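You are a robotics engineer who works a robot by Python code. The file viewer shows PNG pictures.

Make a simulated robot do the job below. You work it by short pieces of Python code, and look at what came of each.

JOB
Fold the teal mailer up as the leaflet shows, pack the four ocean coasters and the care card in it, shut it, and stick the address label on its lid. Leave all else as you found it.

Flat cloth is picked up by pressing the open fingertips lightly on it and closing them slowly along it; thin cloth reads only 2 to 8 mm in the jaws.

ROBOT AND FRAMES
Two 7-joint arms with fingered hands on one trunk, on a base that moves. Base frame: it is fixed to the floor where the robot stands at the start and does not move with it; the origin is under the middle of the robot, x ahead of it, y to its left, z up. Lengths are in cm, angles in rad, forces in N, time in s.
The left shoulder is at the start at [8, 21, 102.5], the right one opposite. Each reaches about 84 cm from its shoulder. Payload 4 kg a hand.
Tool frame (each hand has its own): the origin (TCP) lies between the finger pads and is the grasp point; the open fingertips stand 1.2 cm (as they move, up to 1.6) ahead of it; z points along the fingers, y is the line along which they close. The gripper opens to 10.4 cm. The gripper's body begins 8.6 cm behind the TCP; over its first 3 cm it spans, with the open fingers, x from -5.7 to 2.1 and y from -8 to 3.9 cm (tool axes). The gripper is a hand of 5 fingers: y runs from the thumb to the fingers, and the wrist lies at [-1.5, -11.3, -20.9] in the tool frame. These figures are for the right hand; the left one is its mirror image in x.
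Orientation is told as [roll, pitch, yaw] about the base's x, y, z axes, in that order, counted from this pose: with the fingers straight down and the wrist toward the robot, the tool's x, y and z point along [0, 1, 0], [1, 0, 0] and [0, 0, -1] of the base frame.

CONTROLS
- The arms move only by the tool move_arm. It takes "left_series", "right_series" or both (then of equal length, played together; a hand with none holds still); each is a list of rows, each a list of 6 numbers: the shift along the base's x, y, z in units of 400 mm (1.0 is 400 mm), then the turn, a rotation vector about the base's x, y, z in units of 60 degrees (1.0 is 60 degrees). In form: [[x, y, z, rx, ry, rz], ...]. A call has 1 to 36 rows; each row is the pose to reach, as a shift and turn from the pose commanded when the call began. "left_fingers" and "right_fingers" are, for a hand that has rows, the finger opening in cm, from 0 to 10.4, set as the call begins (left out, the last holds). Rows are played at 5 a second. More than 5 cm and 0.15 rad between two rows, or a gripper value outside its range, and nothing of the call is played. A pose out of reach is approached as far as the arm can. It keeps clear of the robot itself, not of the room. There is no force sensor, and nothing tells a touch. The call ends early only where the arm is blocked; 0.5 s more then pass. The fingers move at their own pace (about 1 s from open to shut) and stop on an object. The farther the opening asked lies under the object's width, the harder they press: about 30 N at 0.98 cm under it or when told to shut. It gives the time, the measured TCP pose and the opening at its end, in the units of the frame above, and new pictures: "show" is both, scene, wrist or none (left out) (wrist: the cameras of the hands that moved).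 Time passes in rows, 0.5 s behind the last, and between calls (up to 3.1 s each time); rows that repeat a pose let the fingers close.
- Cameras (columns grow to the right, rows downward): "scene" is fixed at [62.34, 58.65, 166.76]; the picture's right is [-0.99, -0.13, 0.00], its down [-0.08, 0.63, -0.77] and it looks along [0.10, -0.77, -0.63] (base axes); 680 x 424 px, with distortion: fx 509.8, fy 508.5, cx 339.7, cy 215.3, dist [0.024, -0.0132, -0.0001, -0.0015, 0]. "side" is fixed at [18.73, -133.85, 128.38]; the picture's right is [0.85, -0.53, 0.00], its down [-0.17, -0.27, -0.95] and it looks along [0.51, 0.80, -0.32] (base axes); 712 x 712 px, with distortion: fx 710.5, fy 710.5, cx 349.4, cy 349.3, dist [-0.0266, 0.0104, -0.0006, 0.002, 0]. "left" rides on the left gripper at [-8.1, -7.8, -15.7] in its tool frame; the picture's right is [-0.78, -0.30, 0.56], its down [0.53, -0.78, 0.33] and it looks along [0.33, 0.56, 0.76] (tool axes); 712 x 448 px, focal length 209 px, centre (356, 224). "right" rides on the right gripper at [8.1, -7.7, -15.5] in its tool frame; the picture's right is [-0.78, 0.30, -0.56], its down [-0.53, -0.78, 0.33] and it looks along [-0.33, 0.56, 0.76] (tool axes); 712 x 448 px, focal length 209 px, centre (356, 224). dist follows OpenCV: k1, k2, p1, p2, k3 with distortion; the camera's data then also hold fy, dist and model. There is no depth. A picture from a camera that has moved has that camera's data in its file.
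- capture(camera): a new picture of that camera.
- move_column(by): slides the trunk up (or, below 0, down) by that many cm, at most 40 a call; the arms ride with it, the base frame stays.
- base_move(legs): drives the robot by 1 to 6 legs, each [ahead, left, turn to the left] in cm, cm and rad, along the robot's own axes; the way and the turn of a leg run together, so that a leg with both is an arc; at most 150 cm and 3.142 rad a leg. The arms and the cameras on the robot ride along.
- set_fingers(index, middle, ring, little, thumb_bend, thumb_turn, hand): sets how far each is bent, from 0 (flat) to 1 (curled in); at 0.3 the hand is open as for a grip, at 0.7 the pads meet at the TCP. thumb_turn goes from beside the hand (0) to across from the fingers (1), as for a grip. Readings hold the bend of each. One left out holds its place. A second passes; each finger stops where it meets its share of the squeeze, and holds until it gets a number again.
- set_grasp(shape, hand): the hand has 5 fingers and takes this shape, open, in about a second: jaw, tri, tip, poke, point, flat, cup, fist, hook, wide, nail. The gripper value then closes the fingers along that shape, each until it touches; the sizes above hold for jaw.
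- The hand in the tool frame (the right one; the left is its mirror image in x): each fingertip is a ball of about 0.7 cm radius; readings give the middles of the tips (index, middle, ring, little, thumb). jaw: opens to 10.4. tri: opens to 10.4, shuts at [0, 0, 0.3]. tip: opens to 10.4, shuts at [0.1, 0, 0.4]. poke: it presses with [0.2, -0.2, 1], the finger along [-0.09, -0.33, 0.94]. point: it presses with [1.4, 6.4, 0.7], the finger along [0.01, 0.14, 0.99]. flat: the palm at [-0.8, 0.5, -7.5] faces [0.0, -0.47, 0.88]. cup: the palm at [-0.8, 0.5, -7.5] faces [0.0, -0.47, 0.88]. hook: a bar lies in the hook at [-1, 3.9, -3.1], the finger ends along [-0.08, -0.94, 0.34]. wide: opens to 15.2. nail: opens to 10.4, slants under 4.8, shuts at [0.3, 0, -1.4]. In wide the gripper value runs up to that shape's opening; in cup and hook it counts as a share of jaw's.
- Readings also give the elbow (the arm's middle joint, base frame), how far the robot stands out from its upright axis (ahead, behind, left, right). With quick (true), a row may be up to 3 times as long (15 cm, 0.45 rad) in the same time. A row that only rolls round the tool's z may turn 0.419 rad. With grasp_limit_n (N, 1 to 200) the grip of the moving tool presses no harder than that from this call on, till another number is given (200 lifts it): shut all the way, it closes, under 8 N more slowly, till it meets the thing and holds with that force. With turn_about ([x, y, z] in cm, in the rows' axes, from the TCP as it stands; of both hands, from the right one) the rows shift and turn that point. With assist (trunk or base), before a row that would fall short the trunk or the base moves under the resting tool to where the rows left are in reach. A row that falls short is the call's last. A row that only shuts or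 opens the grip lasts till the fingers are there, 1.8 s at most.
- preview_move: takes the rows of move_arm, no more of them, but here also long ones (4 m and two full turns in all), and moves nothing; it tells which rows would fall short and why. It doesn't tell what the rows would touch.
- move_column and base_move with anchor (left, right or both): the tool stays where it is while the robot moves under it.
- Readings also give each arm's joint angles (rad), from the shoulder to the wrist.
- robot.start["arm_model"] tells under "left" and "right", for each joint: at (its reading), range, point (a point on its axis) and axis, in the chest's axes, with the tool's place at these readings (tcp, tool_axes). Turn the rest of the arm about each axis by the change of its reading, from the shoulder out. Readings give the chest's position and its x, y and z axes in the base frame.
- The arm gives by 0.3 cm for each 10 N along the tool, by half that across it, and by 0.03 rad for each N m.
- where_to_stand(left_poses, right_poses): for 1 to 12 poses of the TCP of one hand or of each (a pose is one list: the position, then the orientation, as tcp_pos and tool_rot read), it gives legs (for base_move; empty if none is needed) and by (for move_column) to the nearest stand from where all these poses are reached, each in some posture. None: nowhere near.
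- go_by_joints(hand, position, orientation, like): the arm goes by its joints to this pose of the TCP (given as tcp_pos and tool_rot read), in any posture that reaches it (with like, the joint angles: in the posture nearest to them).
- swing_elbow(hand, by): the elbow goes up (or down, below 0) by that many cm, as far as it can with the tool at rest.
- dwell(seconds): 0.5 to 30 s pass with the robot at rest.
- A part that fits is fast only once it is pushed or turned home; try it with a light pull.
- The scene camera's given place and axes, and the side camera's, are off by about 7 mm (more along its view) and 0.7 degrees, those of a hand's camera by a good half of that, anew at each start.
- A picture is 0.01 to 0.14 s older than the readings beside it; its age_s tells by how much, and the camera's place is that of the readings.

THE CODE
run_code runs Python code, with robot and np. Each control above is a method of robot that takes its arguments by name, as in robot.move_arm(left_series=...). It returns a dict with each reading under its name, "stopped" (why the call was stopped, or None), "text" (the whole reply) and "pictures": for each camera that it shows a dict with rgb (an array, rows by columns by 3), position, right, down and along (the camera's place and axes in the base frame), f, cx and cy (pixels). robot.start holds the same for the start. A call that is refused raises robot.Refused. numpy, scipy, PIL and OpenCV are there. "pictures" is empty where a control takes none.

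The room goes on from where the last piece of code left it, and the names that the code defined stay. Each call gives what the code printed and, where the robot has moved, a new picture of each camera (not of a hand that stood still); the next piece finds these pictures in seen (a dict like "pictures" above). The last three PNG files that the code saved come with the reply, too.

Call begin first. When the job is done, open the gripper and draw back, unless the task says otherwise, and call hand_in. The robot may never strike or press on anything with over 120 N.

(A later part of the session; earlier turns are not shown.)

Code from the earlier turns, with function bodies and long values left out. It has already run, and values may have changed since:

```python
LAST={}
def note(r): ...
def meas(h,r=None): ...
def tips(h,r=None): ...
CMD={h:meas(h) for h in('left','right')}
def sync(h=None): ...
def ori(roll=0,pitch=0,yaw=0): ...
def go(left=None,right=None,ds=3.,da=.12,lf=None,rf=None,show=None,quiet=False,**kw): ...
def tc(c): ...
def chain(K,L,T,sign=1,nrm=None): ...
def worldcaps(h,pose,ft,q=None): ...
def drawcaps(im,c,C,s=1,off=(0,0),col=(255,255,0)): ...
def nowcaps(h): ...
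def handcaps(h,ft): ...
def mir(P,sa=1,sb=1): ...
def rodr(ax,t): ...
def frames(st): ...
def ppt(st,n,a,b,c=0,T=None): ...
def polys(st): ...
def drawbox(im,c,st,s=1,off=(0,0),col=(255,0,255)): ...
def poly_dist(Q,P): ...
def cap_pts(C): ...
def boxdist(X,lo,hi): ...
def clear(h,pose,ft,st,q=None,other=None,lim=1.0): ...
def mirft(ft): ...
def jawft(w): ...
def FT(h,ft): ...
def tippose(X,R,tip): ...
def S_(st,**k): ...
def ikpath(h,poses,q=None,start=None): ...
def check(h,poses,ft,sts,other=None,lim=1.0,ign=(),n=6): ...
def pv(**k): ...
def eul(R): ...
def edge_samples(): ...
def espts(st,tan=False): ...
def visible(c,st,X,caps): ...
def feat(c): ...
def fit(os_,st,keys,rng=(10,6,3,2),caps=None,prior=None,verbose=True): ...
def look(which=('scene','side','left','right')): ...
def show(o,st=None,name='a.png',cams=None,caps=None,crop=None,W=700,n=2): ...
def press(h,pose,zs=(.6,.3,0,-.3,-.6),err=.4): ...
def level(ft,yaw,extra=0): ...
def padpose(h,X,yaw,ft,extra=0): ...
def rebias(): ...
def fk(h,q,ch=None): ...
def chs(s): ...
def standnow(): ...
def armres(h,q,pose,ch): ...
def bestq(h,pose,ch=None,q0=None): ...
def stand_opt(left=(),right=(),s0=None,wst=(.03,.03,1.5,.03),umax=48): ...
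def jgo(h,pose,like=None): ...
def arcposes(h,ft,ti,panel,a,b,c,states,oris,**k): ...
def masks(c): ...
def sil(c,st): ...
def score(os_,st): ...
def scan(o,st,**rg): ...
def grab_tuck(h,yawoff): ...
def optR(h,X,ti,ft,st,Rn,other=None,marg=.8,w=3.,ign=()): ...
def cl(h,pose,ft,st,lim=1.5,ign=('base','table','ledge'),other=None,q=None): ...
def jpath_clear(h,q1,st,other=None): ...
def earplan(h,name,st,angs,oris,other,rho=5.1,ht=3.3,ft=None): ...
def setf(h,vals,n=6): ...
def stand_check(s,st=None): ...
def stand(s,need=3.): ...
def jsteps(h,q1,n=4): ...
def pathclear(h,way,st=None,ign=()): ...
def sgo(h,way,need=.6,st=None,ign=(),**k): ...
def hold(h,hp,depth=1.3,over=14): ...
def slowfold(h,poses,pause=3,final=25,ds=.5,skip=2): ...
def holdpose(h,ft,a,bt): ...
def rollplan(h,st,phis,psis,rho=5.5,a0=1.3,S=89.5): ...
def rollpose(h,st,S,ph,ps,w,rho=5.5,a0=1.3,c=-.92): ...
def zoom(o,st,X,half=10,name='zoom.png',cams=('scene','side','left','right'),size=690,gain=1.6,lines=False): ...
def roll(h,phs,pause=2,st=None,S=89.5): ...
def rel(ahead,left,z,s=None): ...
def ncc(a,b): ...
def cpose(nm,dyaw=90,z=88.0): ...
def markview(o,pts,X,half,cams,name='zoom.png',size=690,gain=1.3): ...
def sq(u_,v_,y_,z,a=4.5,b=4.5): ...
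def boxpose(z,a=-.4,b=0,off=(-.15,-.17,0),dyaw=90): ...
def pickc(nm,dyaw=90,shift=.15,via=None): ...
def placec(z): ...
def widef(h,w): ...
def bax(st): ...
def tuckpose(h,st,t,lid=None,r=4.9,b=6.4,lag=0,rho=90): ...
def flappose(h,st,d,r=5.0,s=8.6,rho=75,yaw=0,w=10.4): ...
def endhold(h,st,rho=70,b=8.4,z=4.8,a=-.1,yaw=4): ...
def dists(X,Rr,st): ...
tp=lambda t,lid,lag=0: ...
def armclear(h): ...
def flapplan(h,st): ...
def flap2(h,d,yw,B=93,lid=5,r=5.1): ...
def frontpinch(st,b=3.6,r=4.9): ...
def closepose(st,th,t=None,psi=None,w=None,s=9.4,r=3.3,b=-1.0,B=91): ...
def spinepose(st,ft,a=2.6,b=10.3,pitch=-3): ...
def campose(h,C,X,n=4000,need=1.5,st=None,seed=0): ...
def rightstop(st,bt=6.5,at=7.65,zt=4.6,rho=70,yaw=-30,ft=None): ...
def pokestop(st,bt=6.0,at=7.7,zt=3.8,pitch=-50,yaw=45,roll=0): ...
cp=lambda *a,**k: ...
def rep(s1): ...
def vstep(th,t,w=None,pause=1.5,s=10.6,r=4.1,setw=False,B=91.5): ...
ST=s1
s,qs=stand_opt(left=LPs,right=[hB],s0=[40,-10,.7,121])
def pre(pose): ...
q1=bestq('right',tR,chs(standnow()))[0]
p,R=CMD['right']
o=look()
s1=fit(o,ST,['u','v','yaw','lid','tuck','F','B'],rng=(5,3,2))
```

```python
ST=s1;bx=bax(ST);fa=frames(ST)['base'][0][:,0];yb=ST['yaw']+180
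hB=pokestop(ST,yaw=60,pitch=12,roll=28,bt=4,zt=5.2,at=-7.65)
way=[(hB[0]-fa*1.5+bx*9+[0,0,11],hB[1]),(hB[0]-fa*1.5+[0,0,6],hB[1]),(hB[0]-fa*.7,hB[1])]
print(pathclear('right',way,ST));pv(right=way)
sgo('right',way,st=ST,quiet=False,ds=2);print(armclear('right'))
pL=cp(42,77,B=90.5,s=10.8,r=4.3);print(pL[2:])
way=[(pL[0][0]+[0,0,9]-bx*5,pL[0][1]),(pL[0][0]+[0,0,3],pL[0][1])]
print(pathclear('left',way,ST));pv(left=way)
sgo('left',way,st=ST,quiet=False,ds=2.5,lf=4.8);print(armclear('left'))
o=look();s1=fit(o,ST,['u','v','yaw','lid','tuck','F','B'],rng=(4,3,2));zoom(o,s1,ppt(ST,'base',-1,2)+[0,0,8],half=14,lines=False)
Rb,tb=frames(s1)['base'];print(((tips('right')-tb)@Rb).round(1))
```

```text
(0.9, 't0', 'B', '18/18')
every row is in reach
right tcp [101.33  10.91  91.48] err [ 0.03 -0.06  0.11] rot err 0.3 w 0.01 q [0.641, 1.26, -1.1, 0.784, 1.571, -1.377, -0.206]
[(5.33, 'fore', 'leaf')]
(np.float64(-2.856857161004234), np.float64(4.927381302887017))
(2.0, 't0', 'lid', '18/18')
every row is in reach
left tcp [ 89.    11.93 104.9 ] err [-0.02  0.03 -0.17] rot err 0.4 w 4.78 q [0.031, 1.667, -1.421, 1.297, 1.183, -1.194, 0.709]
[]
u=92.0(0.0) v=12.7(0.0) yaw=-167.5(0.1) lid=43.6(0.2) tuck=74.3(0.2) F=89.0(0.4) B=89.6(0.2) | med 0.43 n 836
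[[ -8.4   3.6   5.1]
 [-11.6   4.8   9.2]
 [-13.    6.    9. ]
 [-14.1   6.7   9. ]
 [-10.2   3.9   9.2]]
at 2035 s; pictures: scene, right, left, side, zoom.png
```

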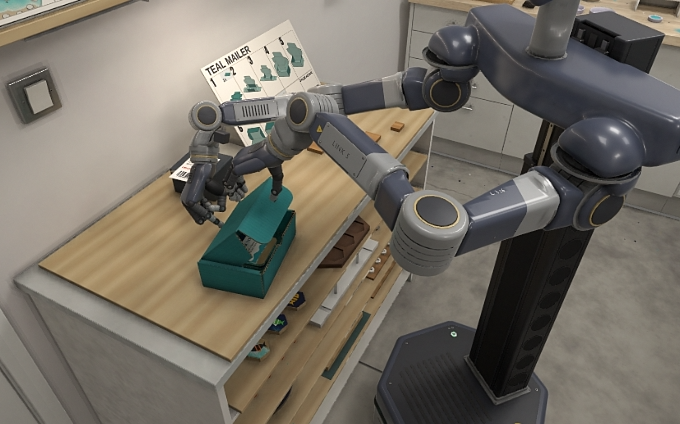

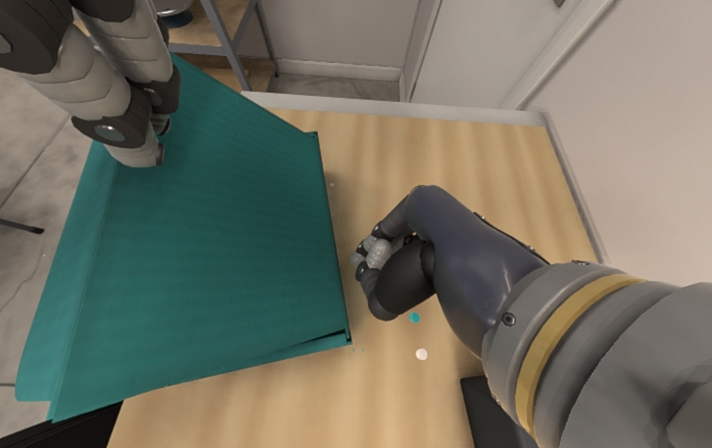

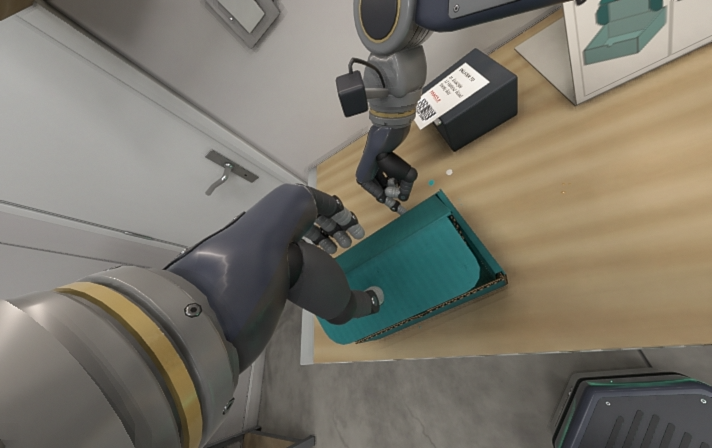

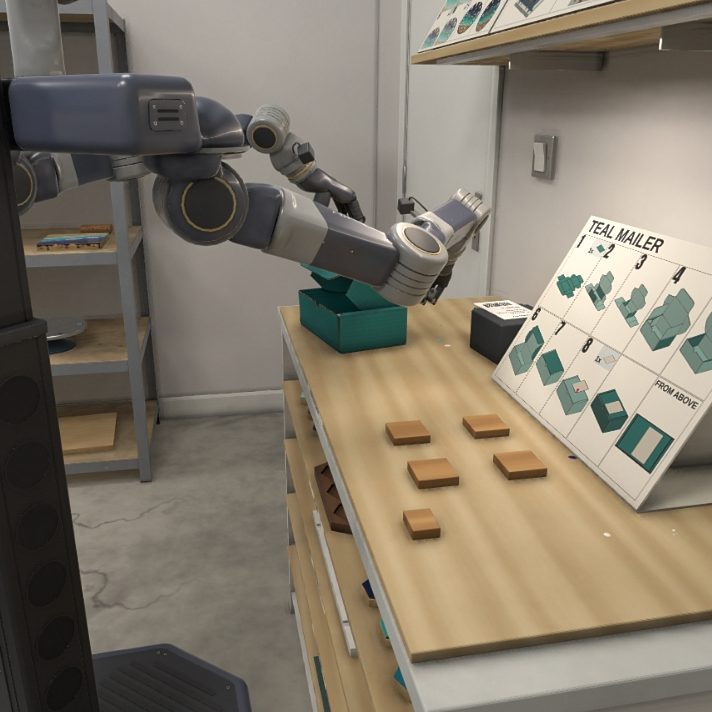

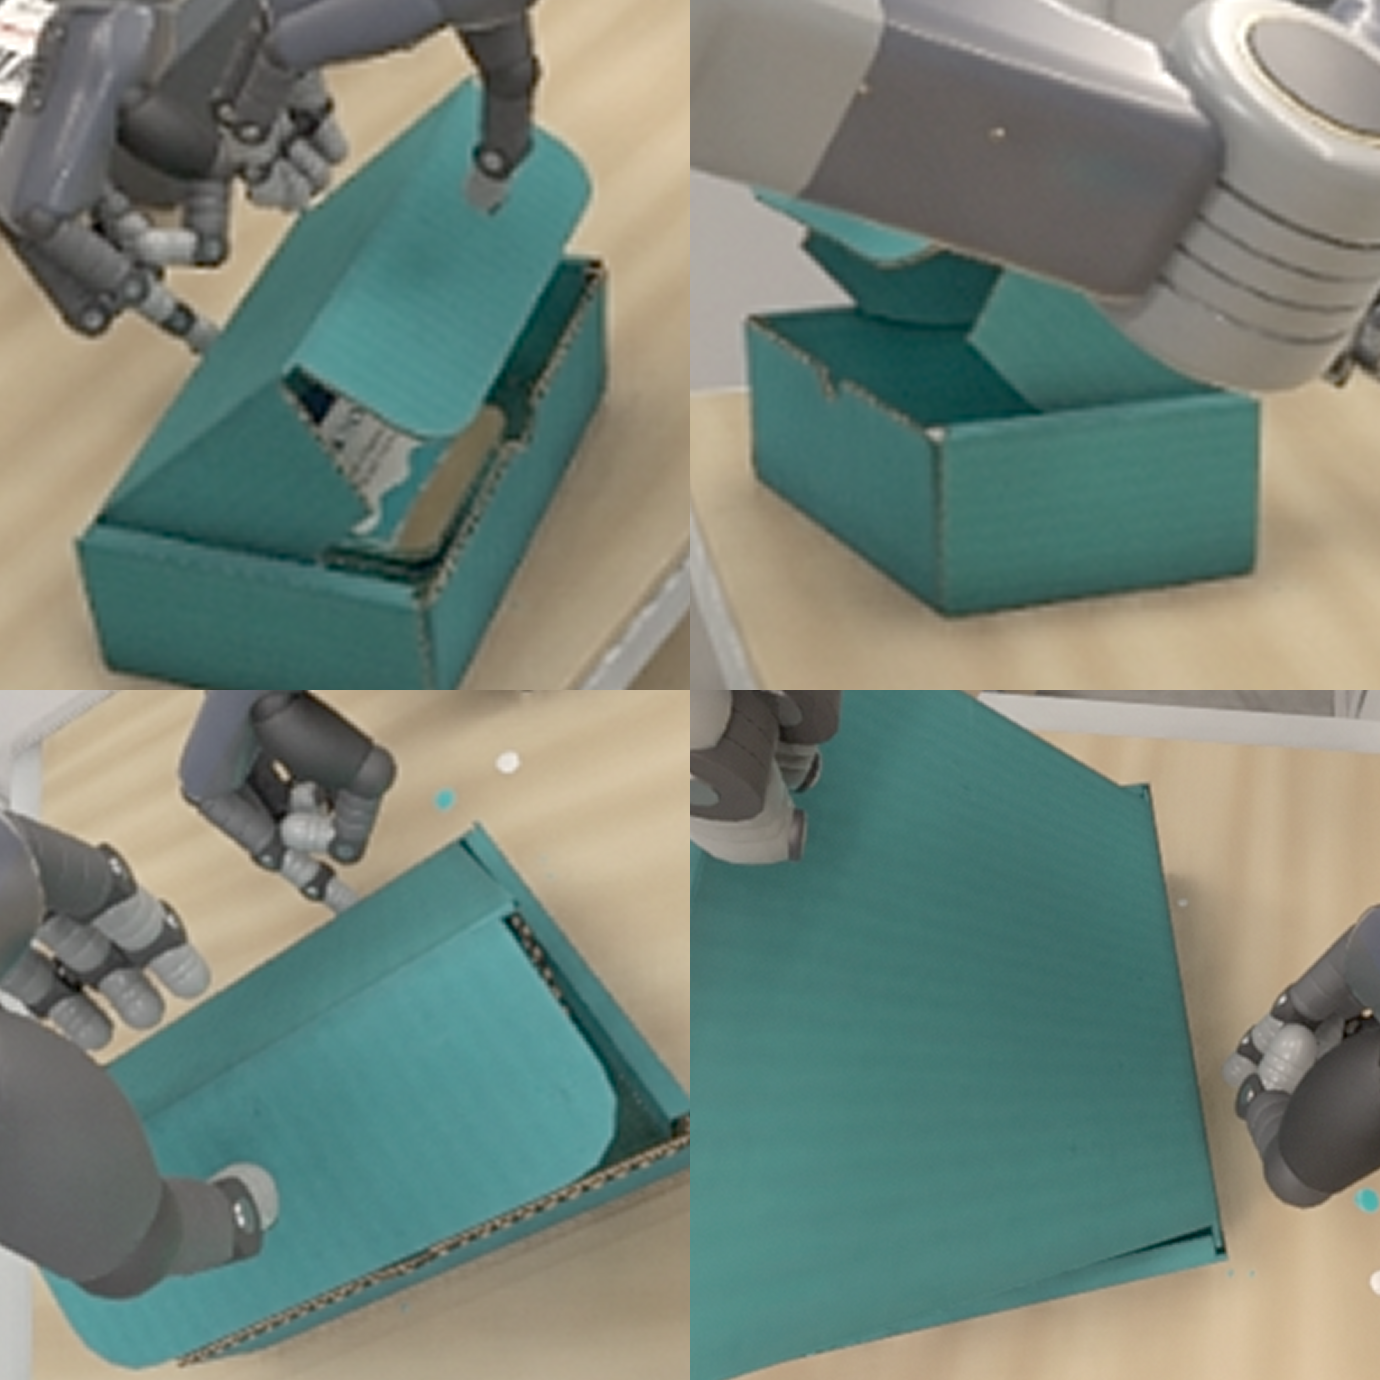

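```python
ST=s1;bx=bax(ST);fa=frames(ST)['base'][0][:,0];yb=ST['yaw']+180
hB=pokestop(ST,yaw=60,pitch=12,roll=28,bt=3.4,zt=5.2,at=-7.65)
go(right=hB,ds=.4,quiet=True)
cp=lambda *a,**k: closepose(ST,*a,**{**dict(b=0.8,s=10.8,r=4.0),**k})
oth=nowcaps('right')
for a in [(43,76),(46,90),(54,107)]:
    p,s_,psi,w=cp(*a,B=90.5,s=10.8,r=4.2);print(a,[x for x in clear('left',p,FT('left',jawft(w)),s_,None,oth,8) if x[2]=='other'][:2])
vstep(43,77,4.8,pause=0,s=10.8,r=4.2,B=90.5);vstep(45,86,4.8,pause=0,s=10.8,r=4.2,B=90.5)
vstep(48,95,4.3,pause=0,s=10.8,r=4.2,B=90.5,setw=True);vstep(52,102,4.3,pause=0,s=10.8,r=4.2,B=90.5);vstep(55,107,4.3,pause=0.5,s=10.8,r=4.2,B=90.5)
o=look();s1=scan(o,S_(ST,lid=55,tuck=104),lid=(48,62),tuck=(92,114));s1=fit(o,s1,['u','v','yaw','lid','tuck','B','rb'],rng=(4,3,2));rep(s1);zoom(o,s1,ppt(ST,'base',3,0)+[0,0,8],half=12,lines=False)
```

```text
(43, 76) [(5.79, 'p0', 'other'), (5.91, 'palm', 'other')]
(46, 90) [(7.0, 'p0', 'other'), (7.13, 'm0', 'other')]
(54, 107) []
43 77 psi -3.5 w0 4.84 w 4.84
45 86 psi -11.5 w0 4.65 w 4.81
48 95 psi -20.7 w0 4.43 w 4.37
52 102 psi -29.5 w0 4.24 w 4.28
55 107 psi -36.1 w0 4.10 w 4.22
scan {'lid': 57.3, 'tuck': 100.2}
u=92.6(0.0) v=12.9(0.0) yaw=-167.1(0.1) lid=54.5(0.2) tuck=97.3(0.7) B=91.5(0.2) rb=1.7(0.2) | med 0.51 n 775
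fingers on lid (s,b,c) [(10.9, 1.4, -1.2), (10.9, -0.3, -1.24), (11.2, -1.9, -1.37)]
thumb on tuck r 4.1 b 0.7 c -0.66
theta 56.0 t 97.3 tuck tip outer (a,z) [7.33 8.52] wall top inner [6.63 7.1 ]
at 2043 s; pictures: scene, right, left, side, zoom.png
```

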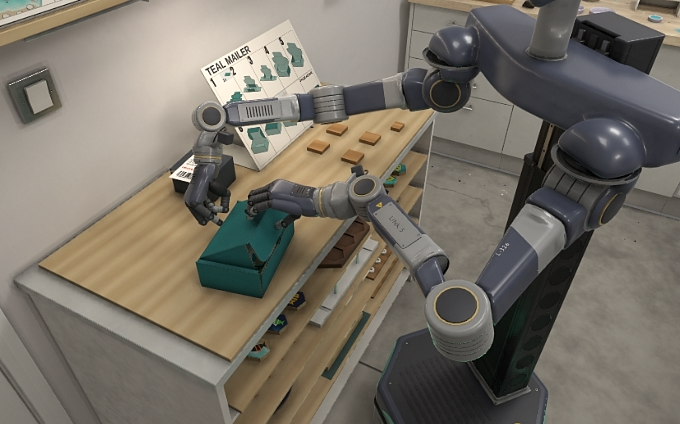

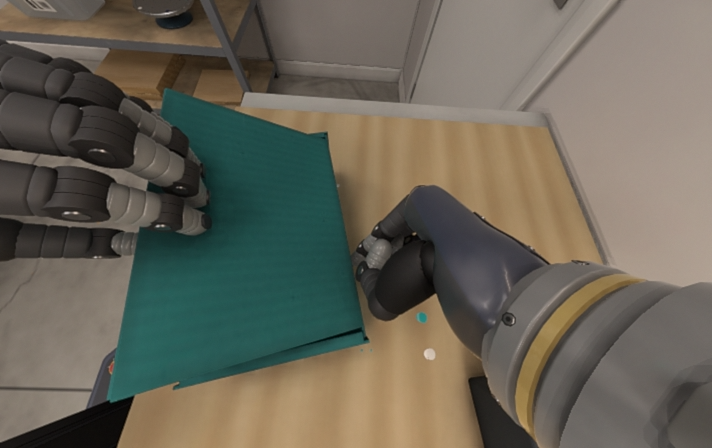

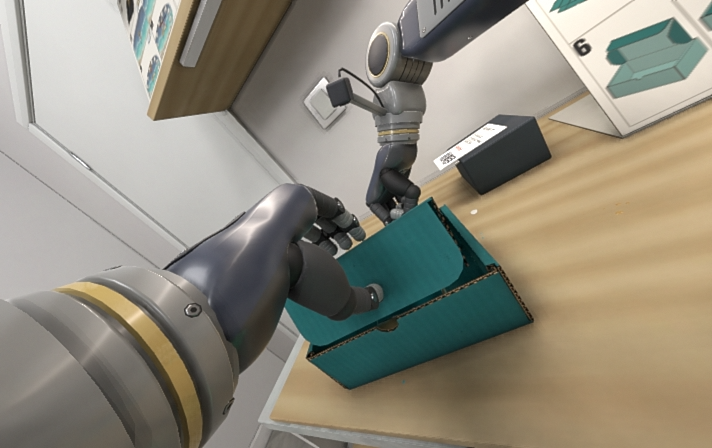

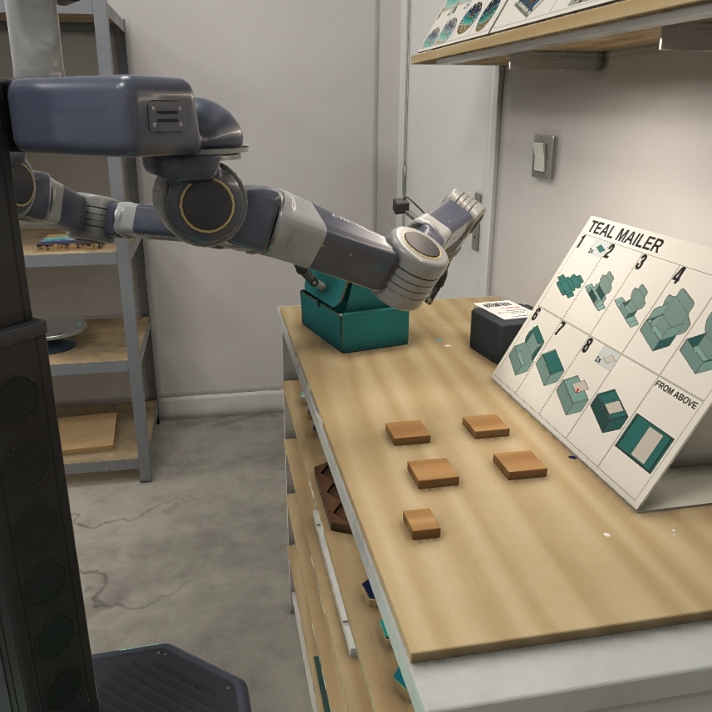

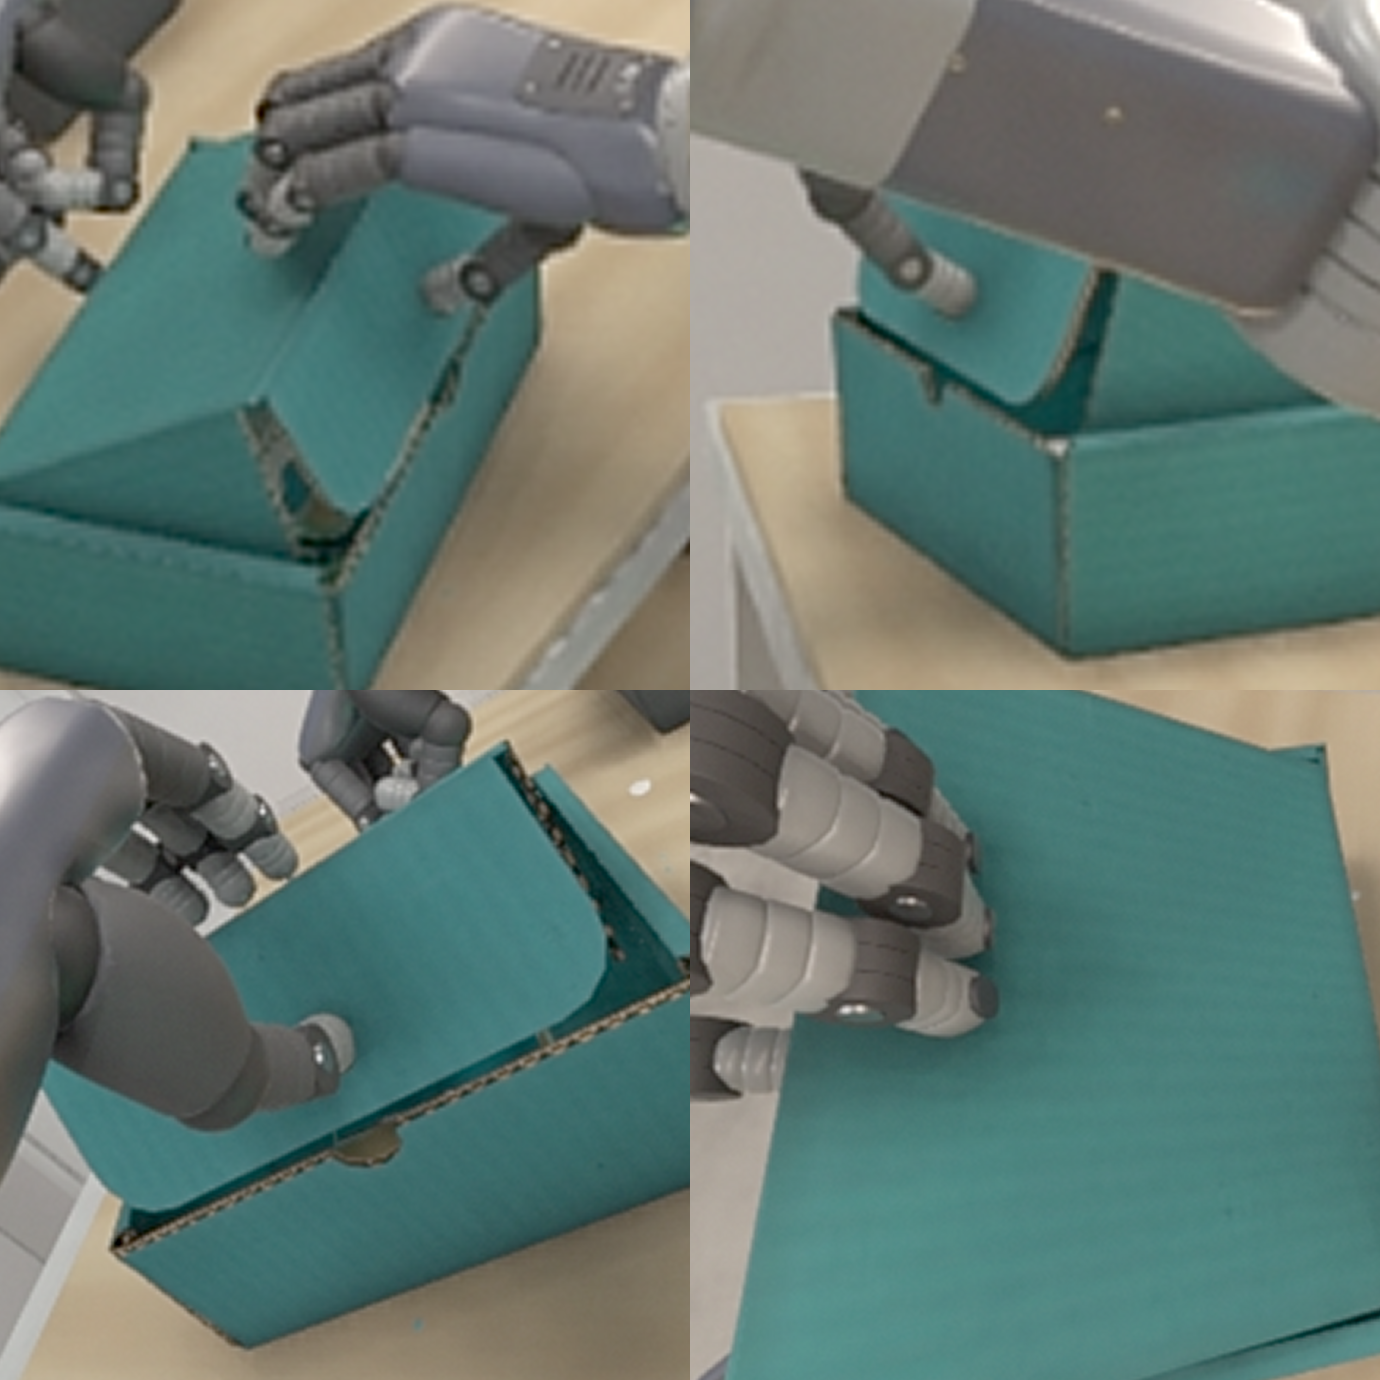

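```python
p,R=CMD['right'];go(right=(p+fa*.7,R),ds=.25,quiet=True)
o=look();s1=scan(o,S_(s1,rb=0),u=(91.4,93),lid=(50,62),tuck=(92,114));s1=fit(o,s1,['u','v','yaw','lid','tuck','B','rb'],rng=(3,2));rep(s1);zoom(o,s1,ppt(ST,'base',4,0)+[0,0,8],half=12,lines=['F','tuck'])
Rb,tb=frames(s1)['base'];print(((tips('right')-tb)@Rb).round(1)[0],LAST['right_fingertips'][0])
```

```text
scan {'u': 92.1, 'lid': 55.0, 'tuck': 102.1}
u=92.1(0.0) v=12.8(0.0) yaw=-167.4(0.1) lid=56.1(0.2) tuck=99.3(0.6) B=90.6(0.2) rb=-0.4(0.2) | med 0.40 n 734
fingers on lid (s,b,c) [(10.8, 1.4, -1.22), (10.9, -0.2, -1.26), (11.2, -1.8, -1.38)]
thumb on tuck r 4.2 b 0.8 c -0.79
theta 56.7 t 99.3 tuck tip outer (a,z) [7.03 8.26] wall top inner [6.63 7.1 ]
[-6.9  3.4  5.2] [0.29, 0.17, 0.36]
at 2044 s; pictures: scene, right, side, zoom.png
```

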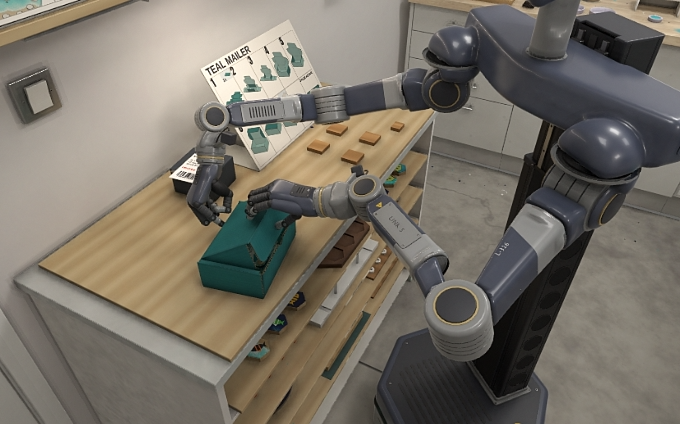

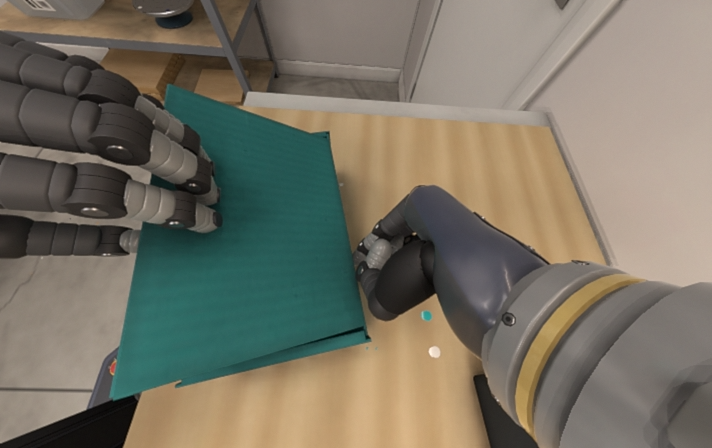

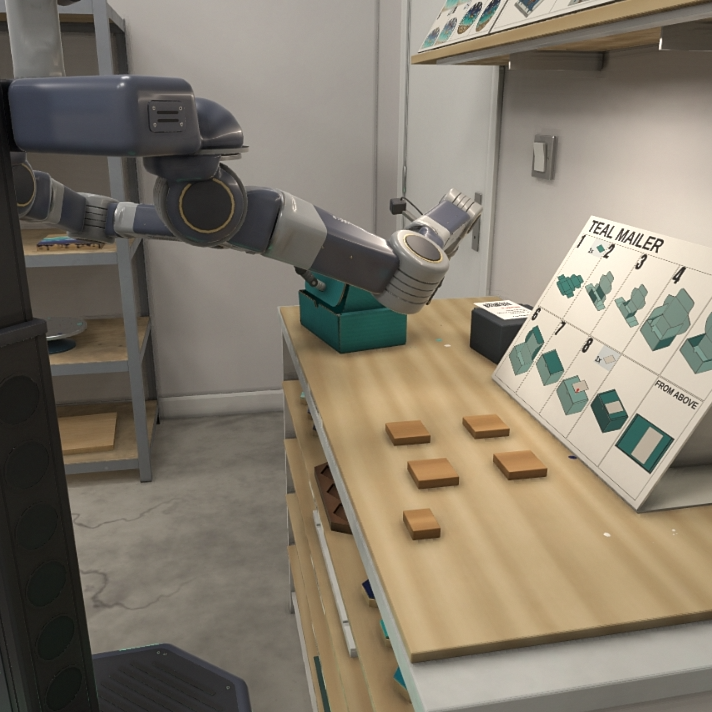

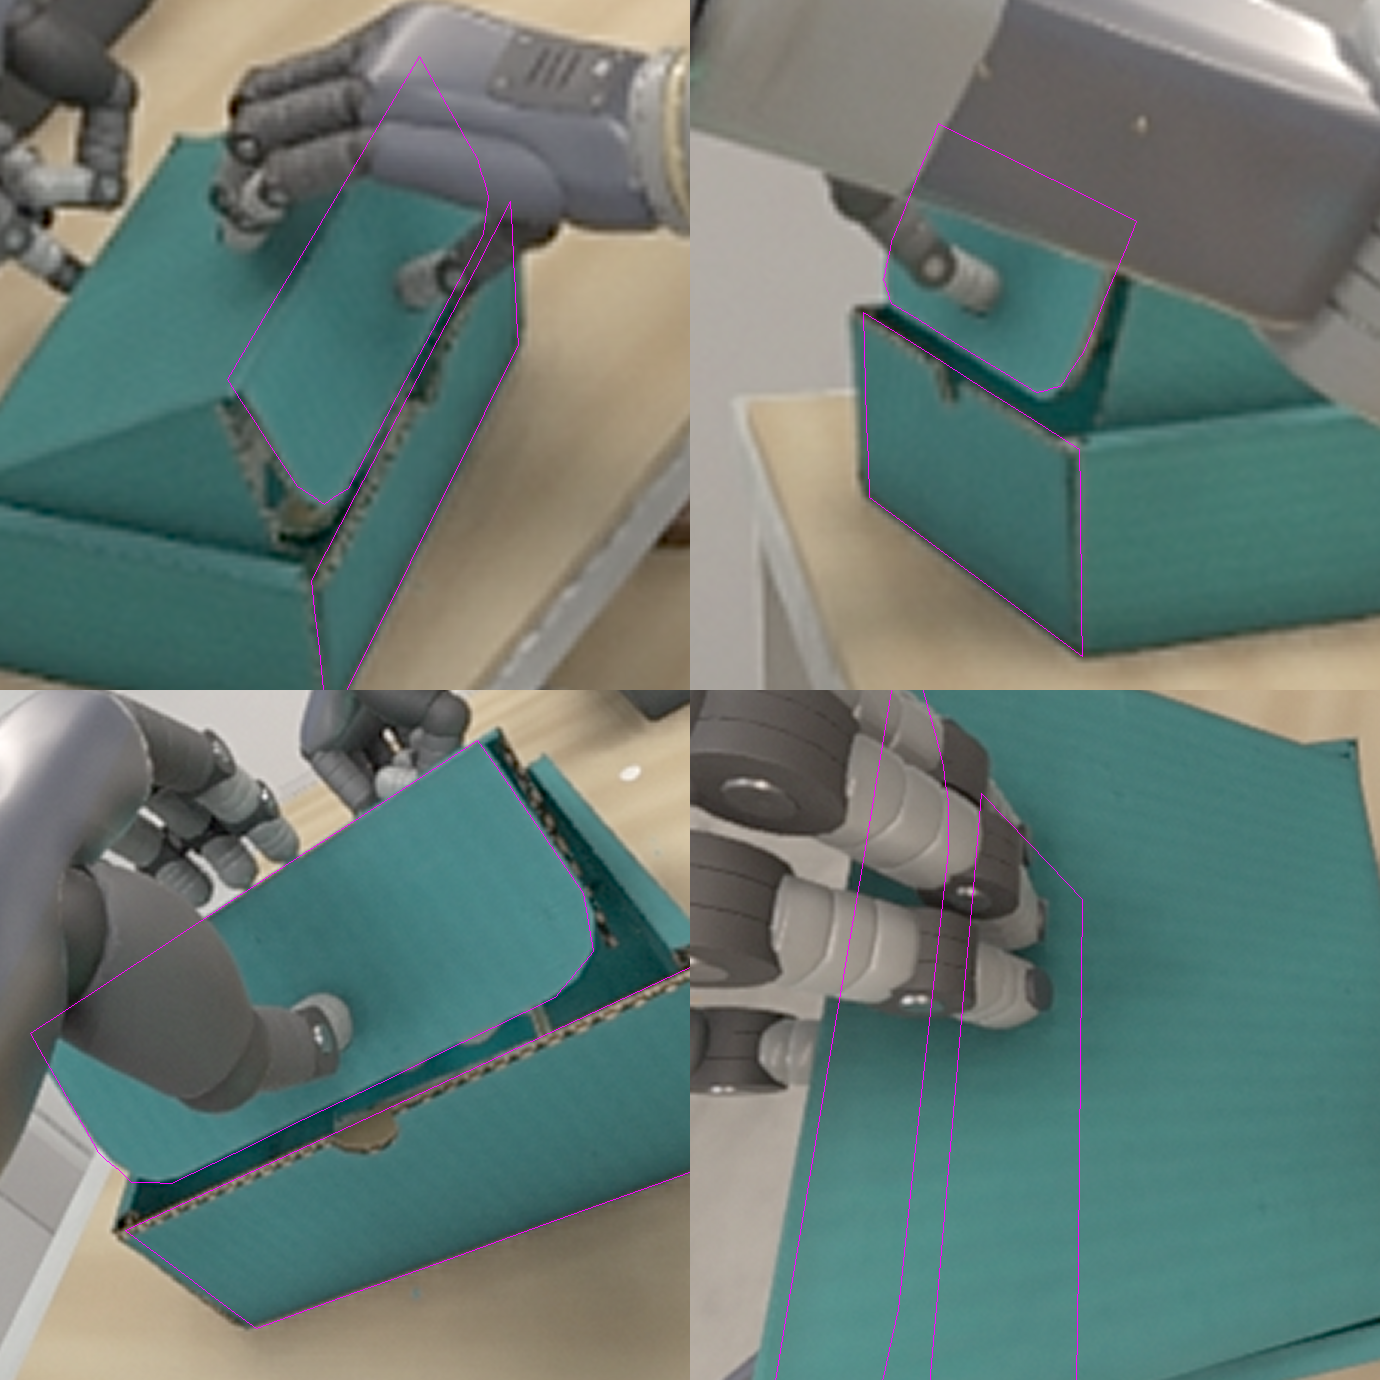

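```python
p,R=CMD['left'];go(left=(p-fa*.55+[0,0,-.1],R),ds=.25,quiet=True)
o=look();s1=fit(o,S_(s1,F=87.8,tuck=104),['u','v','yaw','lid','tuck','B','rb','F'],rng=(3,2),prior=dict(F=1.5));rep(s1);zoom(o,s1,ppt(ST,'base',5,0)+[0,0,8],half=12,lines=False,cams=('scene','side','left'))
Rb,tb=frames(s1)['base'];print(((tips('right')-tb)@Rb).round(1)[0],LAST['right_fingertips'][0],LAST['left_gripper_width'])
```

```text
u=92.0(0.0) v=12.7(0.0) yaw=-168.1(0.1) lid=54.2(0.3) tuck=108.1(0.7) B=91.6(0.2) rb=-0.2(0.3) F=87.0(0.4) | med 0.46 n 735
fingers on lid (s,b,c) [(10.1, 1.4, -1.35), (10.2, -0.2, -1.38), (10.5, -1.8, -1.48)]
thumb on tuck r 4.2 b 0.8 c -0.63
theta 55.8 t 108.1 tuck tip outer (a,z) [6.2  8.11] wall top inner [6.88 7.1 ]
[-7.   3.3  5.2] [0.28, 0.04, 0.25] 4.33
at 2045 s; pictures: scene, left, side, zoom.png
```

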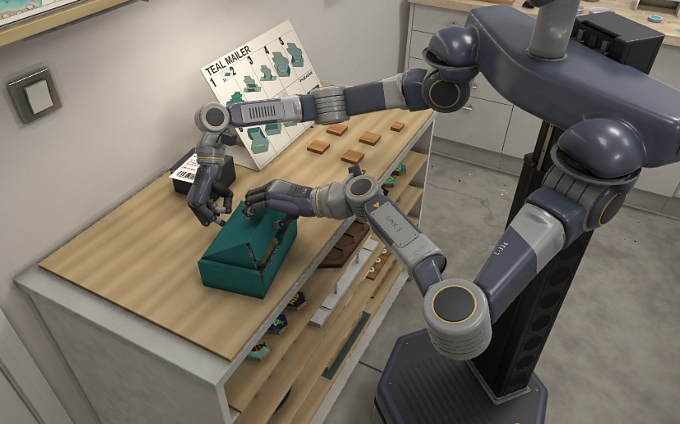

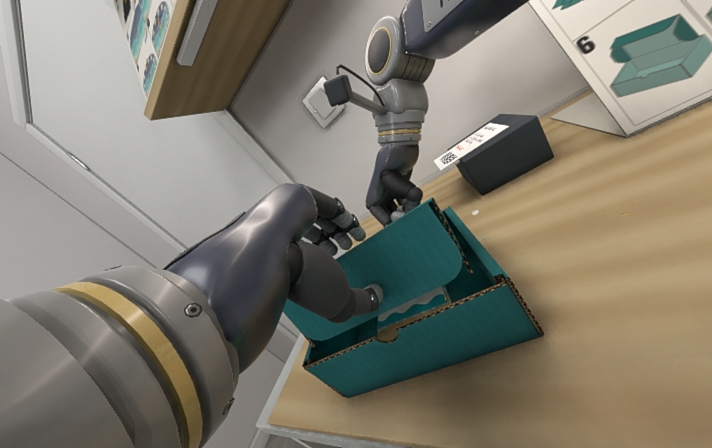

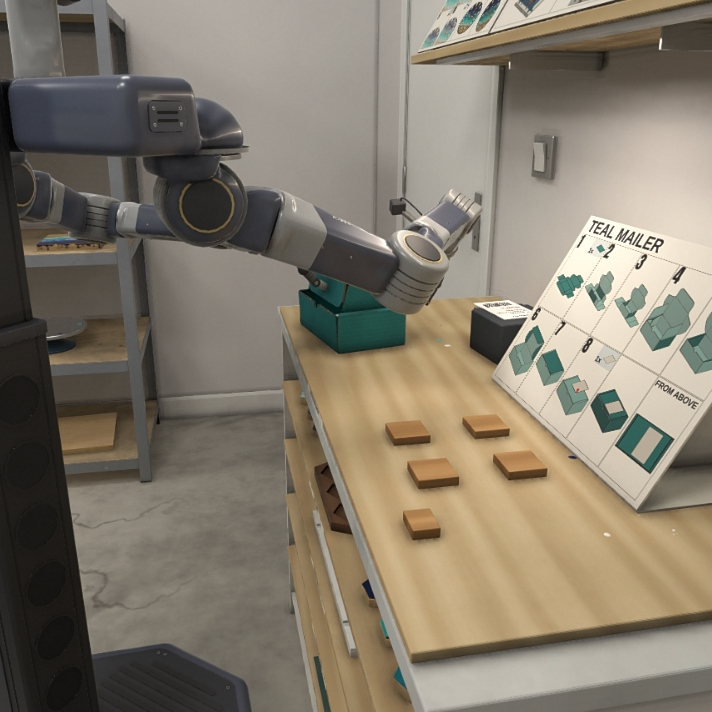

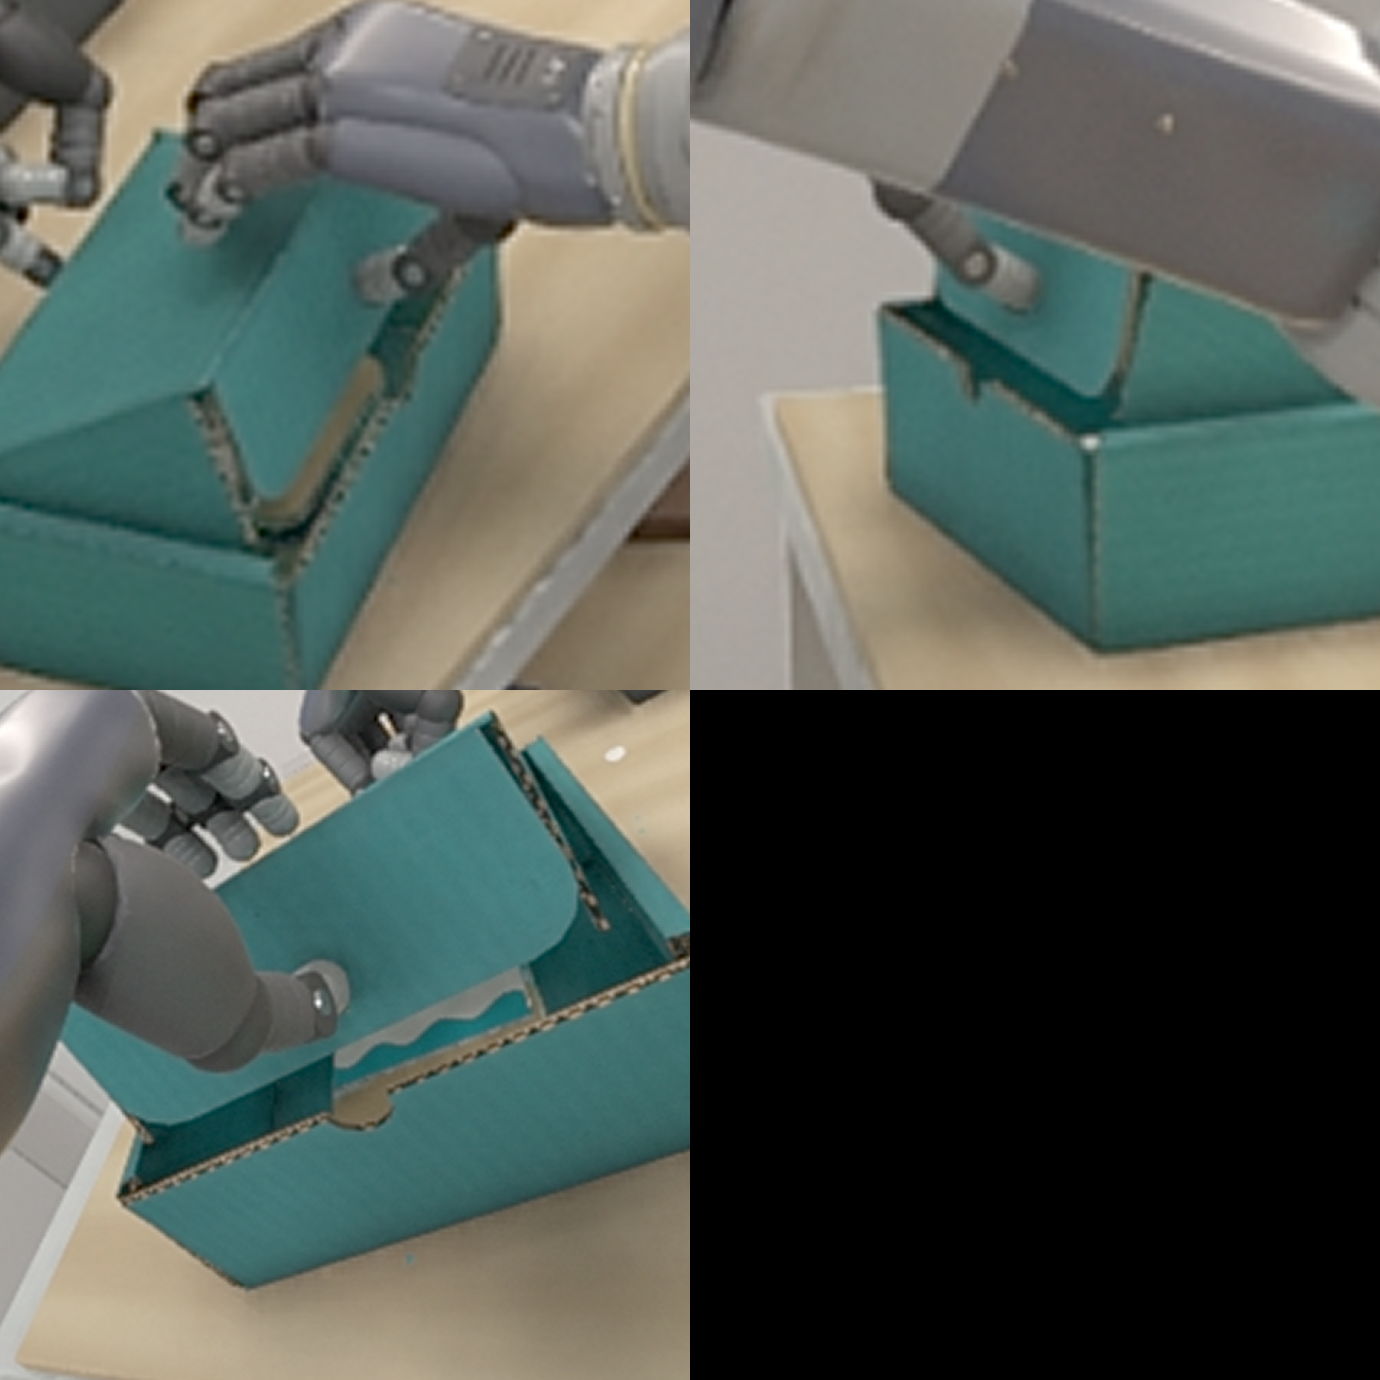

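```python
H=ppt(s1,'lid',-13.68,0);axb=bax(s1)
def swing(pose,deg,H=H,ax=axb):
    Rr=rodr(tuple(ax),np.radians(deg));return (H+Rr@(pose[0]-H),Rr@pose[1])
p0=CMD['left'];print(p0[0],swing(p0,10)[0],eul(swing(p0,10)[1]))
sg=1 if swing(p0,10)[0][2]<p0[0][2] else -1
ps=[(swing(p0,sg*d)[0]+fa*.02*d,swing(p0,sg*d)[1]) for d in (2.5,5,7.5,10)]
pv(left=ps);go(left=ps,ds=.3,da=.03,quiet=True)
o=look();s1=scan(o,S_(s1,lid=64),lid=(58,70),tuck=(98,114));s1=fit(o,s1,['u','v','yaw','lid','tuck','B','rb'],rng=(3,2));rep(s1);zoom(o,s1,ppt(ST,'base',5,0)+[0,0,7],half=12,lines=False,cams=('scene','side','left'))
```

```text
[88.51 11.12 98.68] [87.73 10.95 96.82] [ -0. -46.  13.]
every row is in reach
scan {'lid': 62.5, 'tuck': 110.7}
u=91.9(0.0) v=12.5(0.0) yaw=-169.3(0.1) lid=62.8(0.2) tuck=110.4(0.7) B=91.0(0.2) rb=-0.0(0.2) | med 0.36 n 714
fingers on lid (s,b,c) [(10.1, 1.3, -0.93), (10.3, -0.4, -0.94), (10.6, -2.0, -1.02)]
thumb on tuck r 4.6 b 0.8 c -0.78
theta 63.8 t 110.4 tuck tip outer (a,z) [5.9 6.3] wall top inner [6.88 7.1 ]
at 2047 s; pictures: scene, left, side, zoom.png
```

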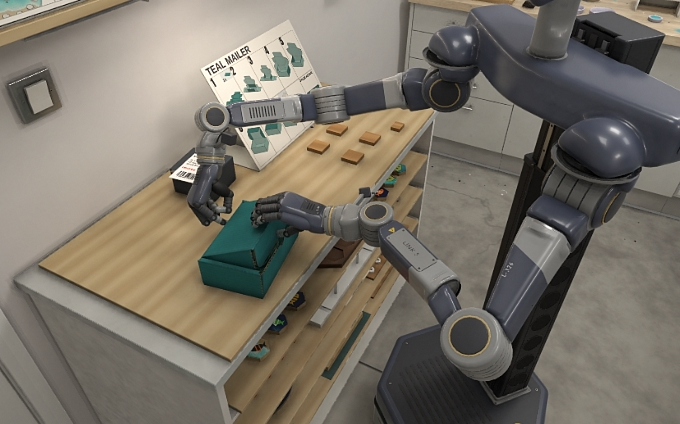

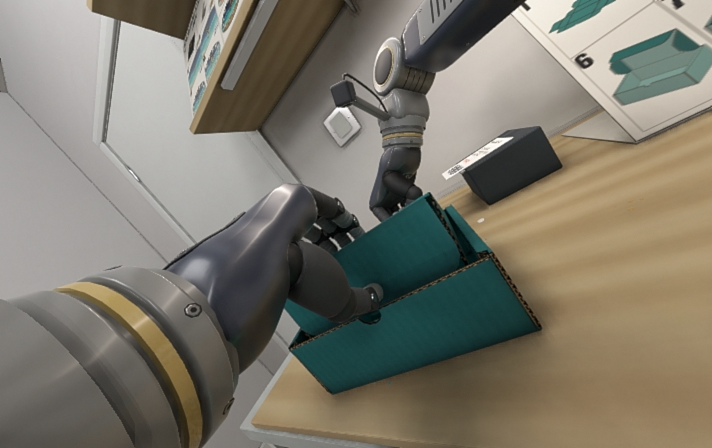

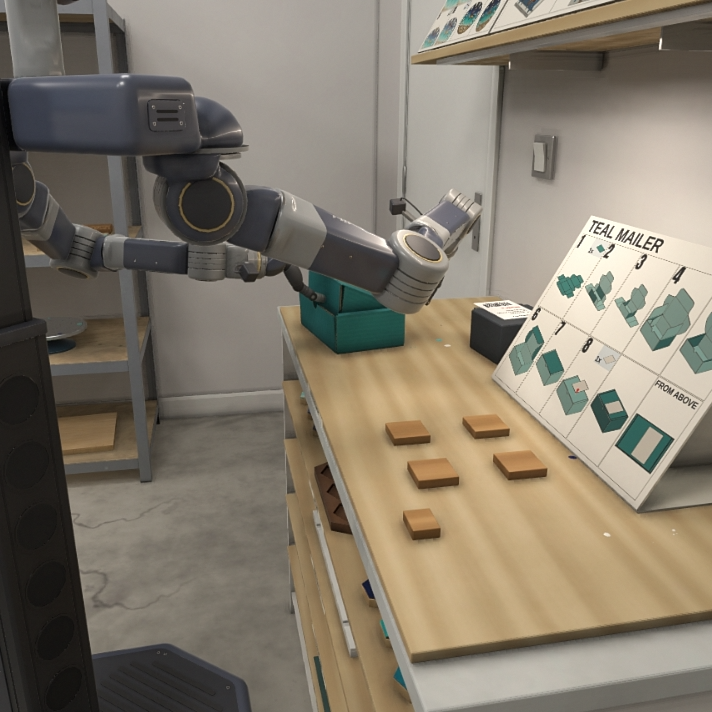

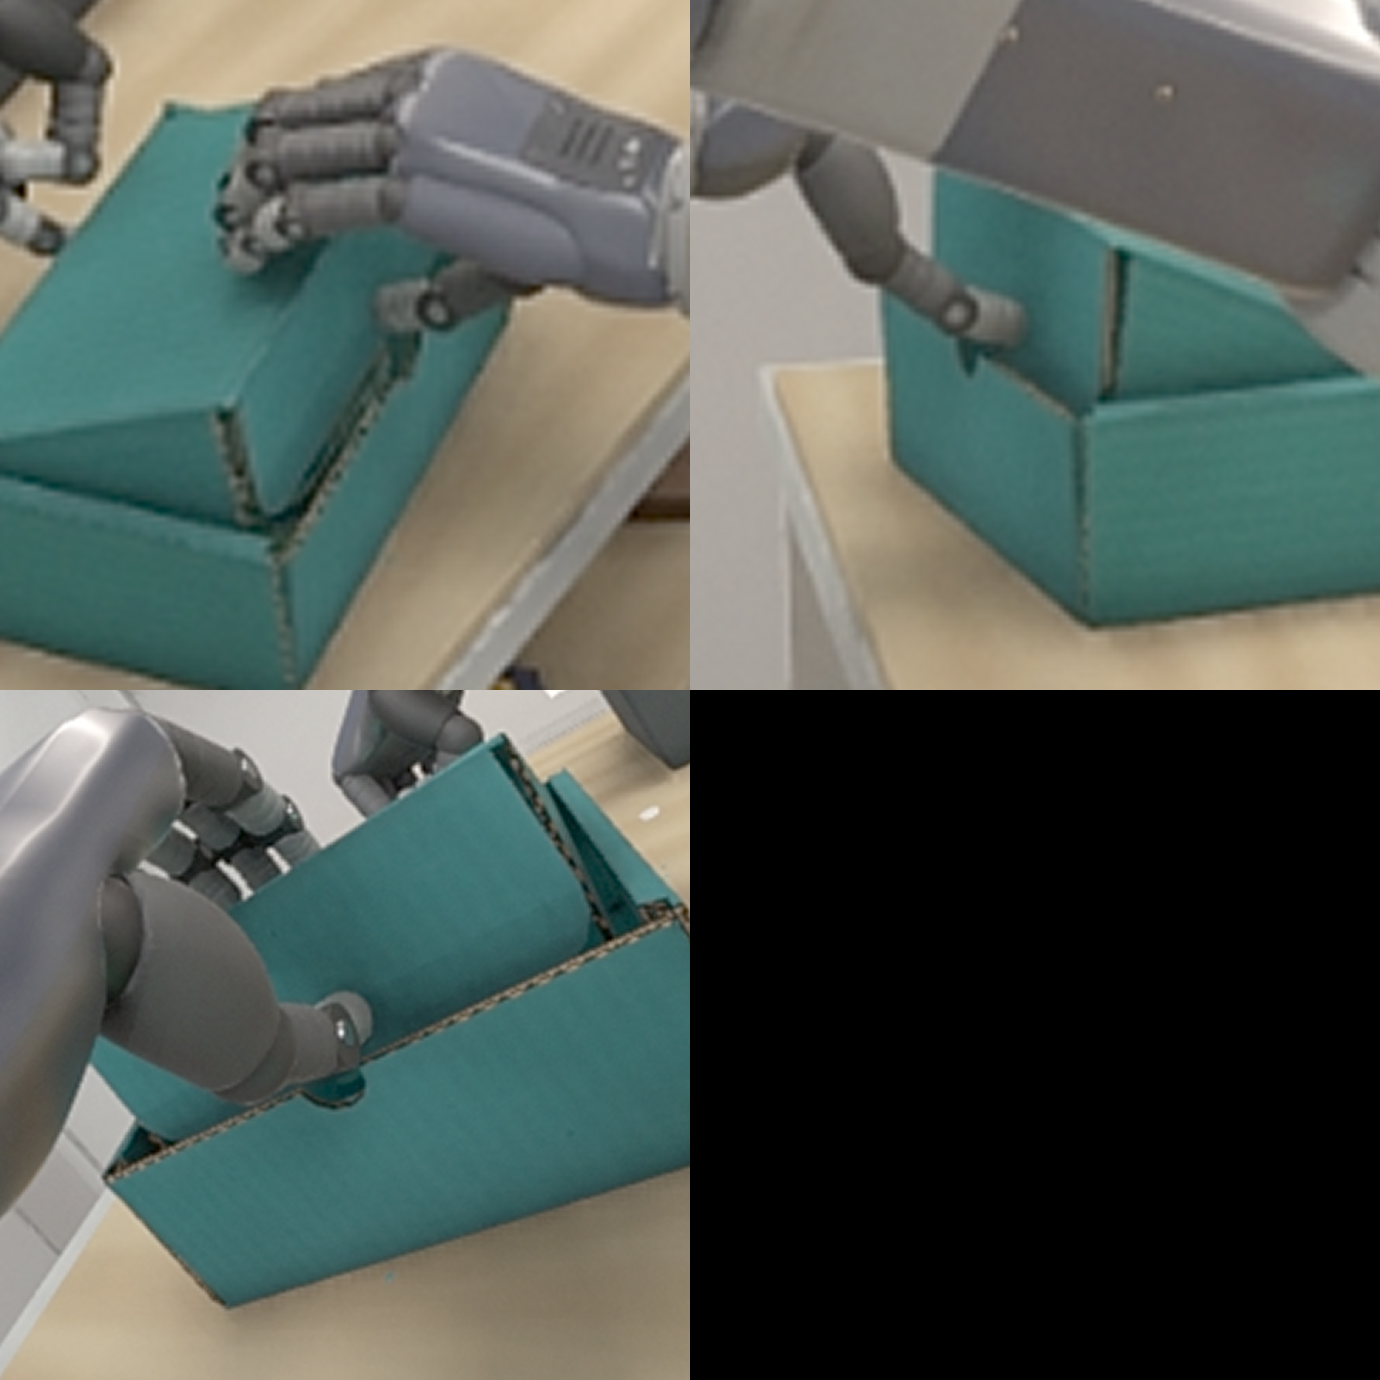

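```python
ST=S_(s1,rb=0,F=87.5);bx=bax(ST);fa=frames(ST)['base'][0][:,0];yb=ST['yaw']+180
def fpose(th,psi,s=10.3,b=.7,w=4.3,B=91,yaw=None,c=-.92):
    s_=S_(ST,B=B,lid=th+90-B);X1=ppt(s_,'lid',-13.68-s,b,c);R=ori(0,psi,yb if yaw is None else yaw);ft=FT('left',jawft(w))
    return tippose(X1,R,ft[1]*[0,1,1])
print(fpose(63.8,-46,yaw=13)[0]-CMD['left'][0])
ps=[fpose(65,-40,yaw=12.5),fpose(66.5,-33,yaw=12),fpose(68,-26,yaw=11.5),fpose(70,-18),fpose(73,-10)]
pv(left=ps);go(left=ps,ds=.3,da=.04,quiet=True)
p,R=CMD['right'];go(right=(p-fa*.8,R),ds=.3,quiet=True)
o=look();s1=scan(o,S_(ST,lid=71,tuck=100),lid=(64,78),tuck=(90,110));s1=fit(o,s1,['u','v','yaw','lid','tuck','B','rb','F'],rng=(3,2));rep(s1);zoom(o,s1,ppt(ST,'base',3,0)+[0,0,7],half=12,lines=False)
```

```text
[ 0.   -0.   -0.03]
every row is in reach
scan {'lid': 66.9, 'tuck': 90.0}
u=91.6(0.0) v=12.4(0.0) yaw=-170.5(0.1) lid=70.0(0.2) tuck=100.0(0.8) B=89.5(0.2) rb=0.9(0.3) F=88.2(0.5) | med 0.39 n 716
fingers on lid (s,b,c) [(10.0, 1.4, -0.46), (10.1, -0.4, -0.37), (10.2, -1.9, -0.85)]
thumb on tuck r 1.9 b 0.9 c -2.55
theta 69.5 t 100.0 tuck tip outer (a,z) [6.75 5.21] wall top inner [6.72 7.1 ]
at 2053 s; pictures: scene, right, left, side, zoom.png
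```

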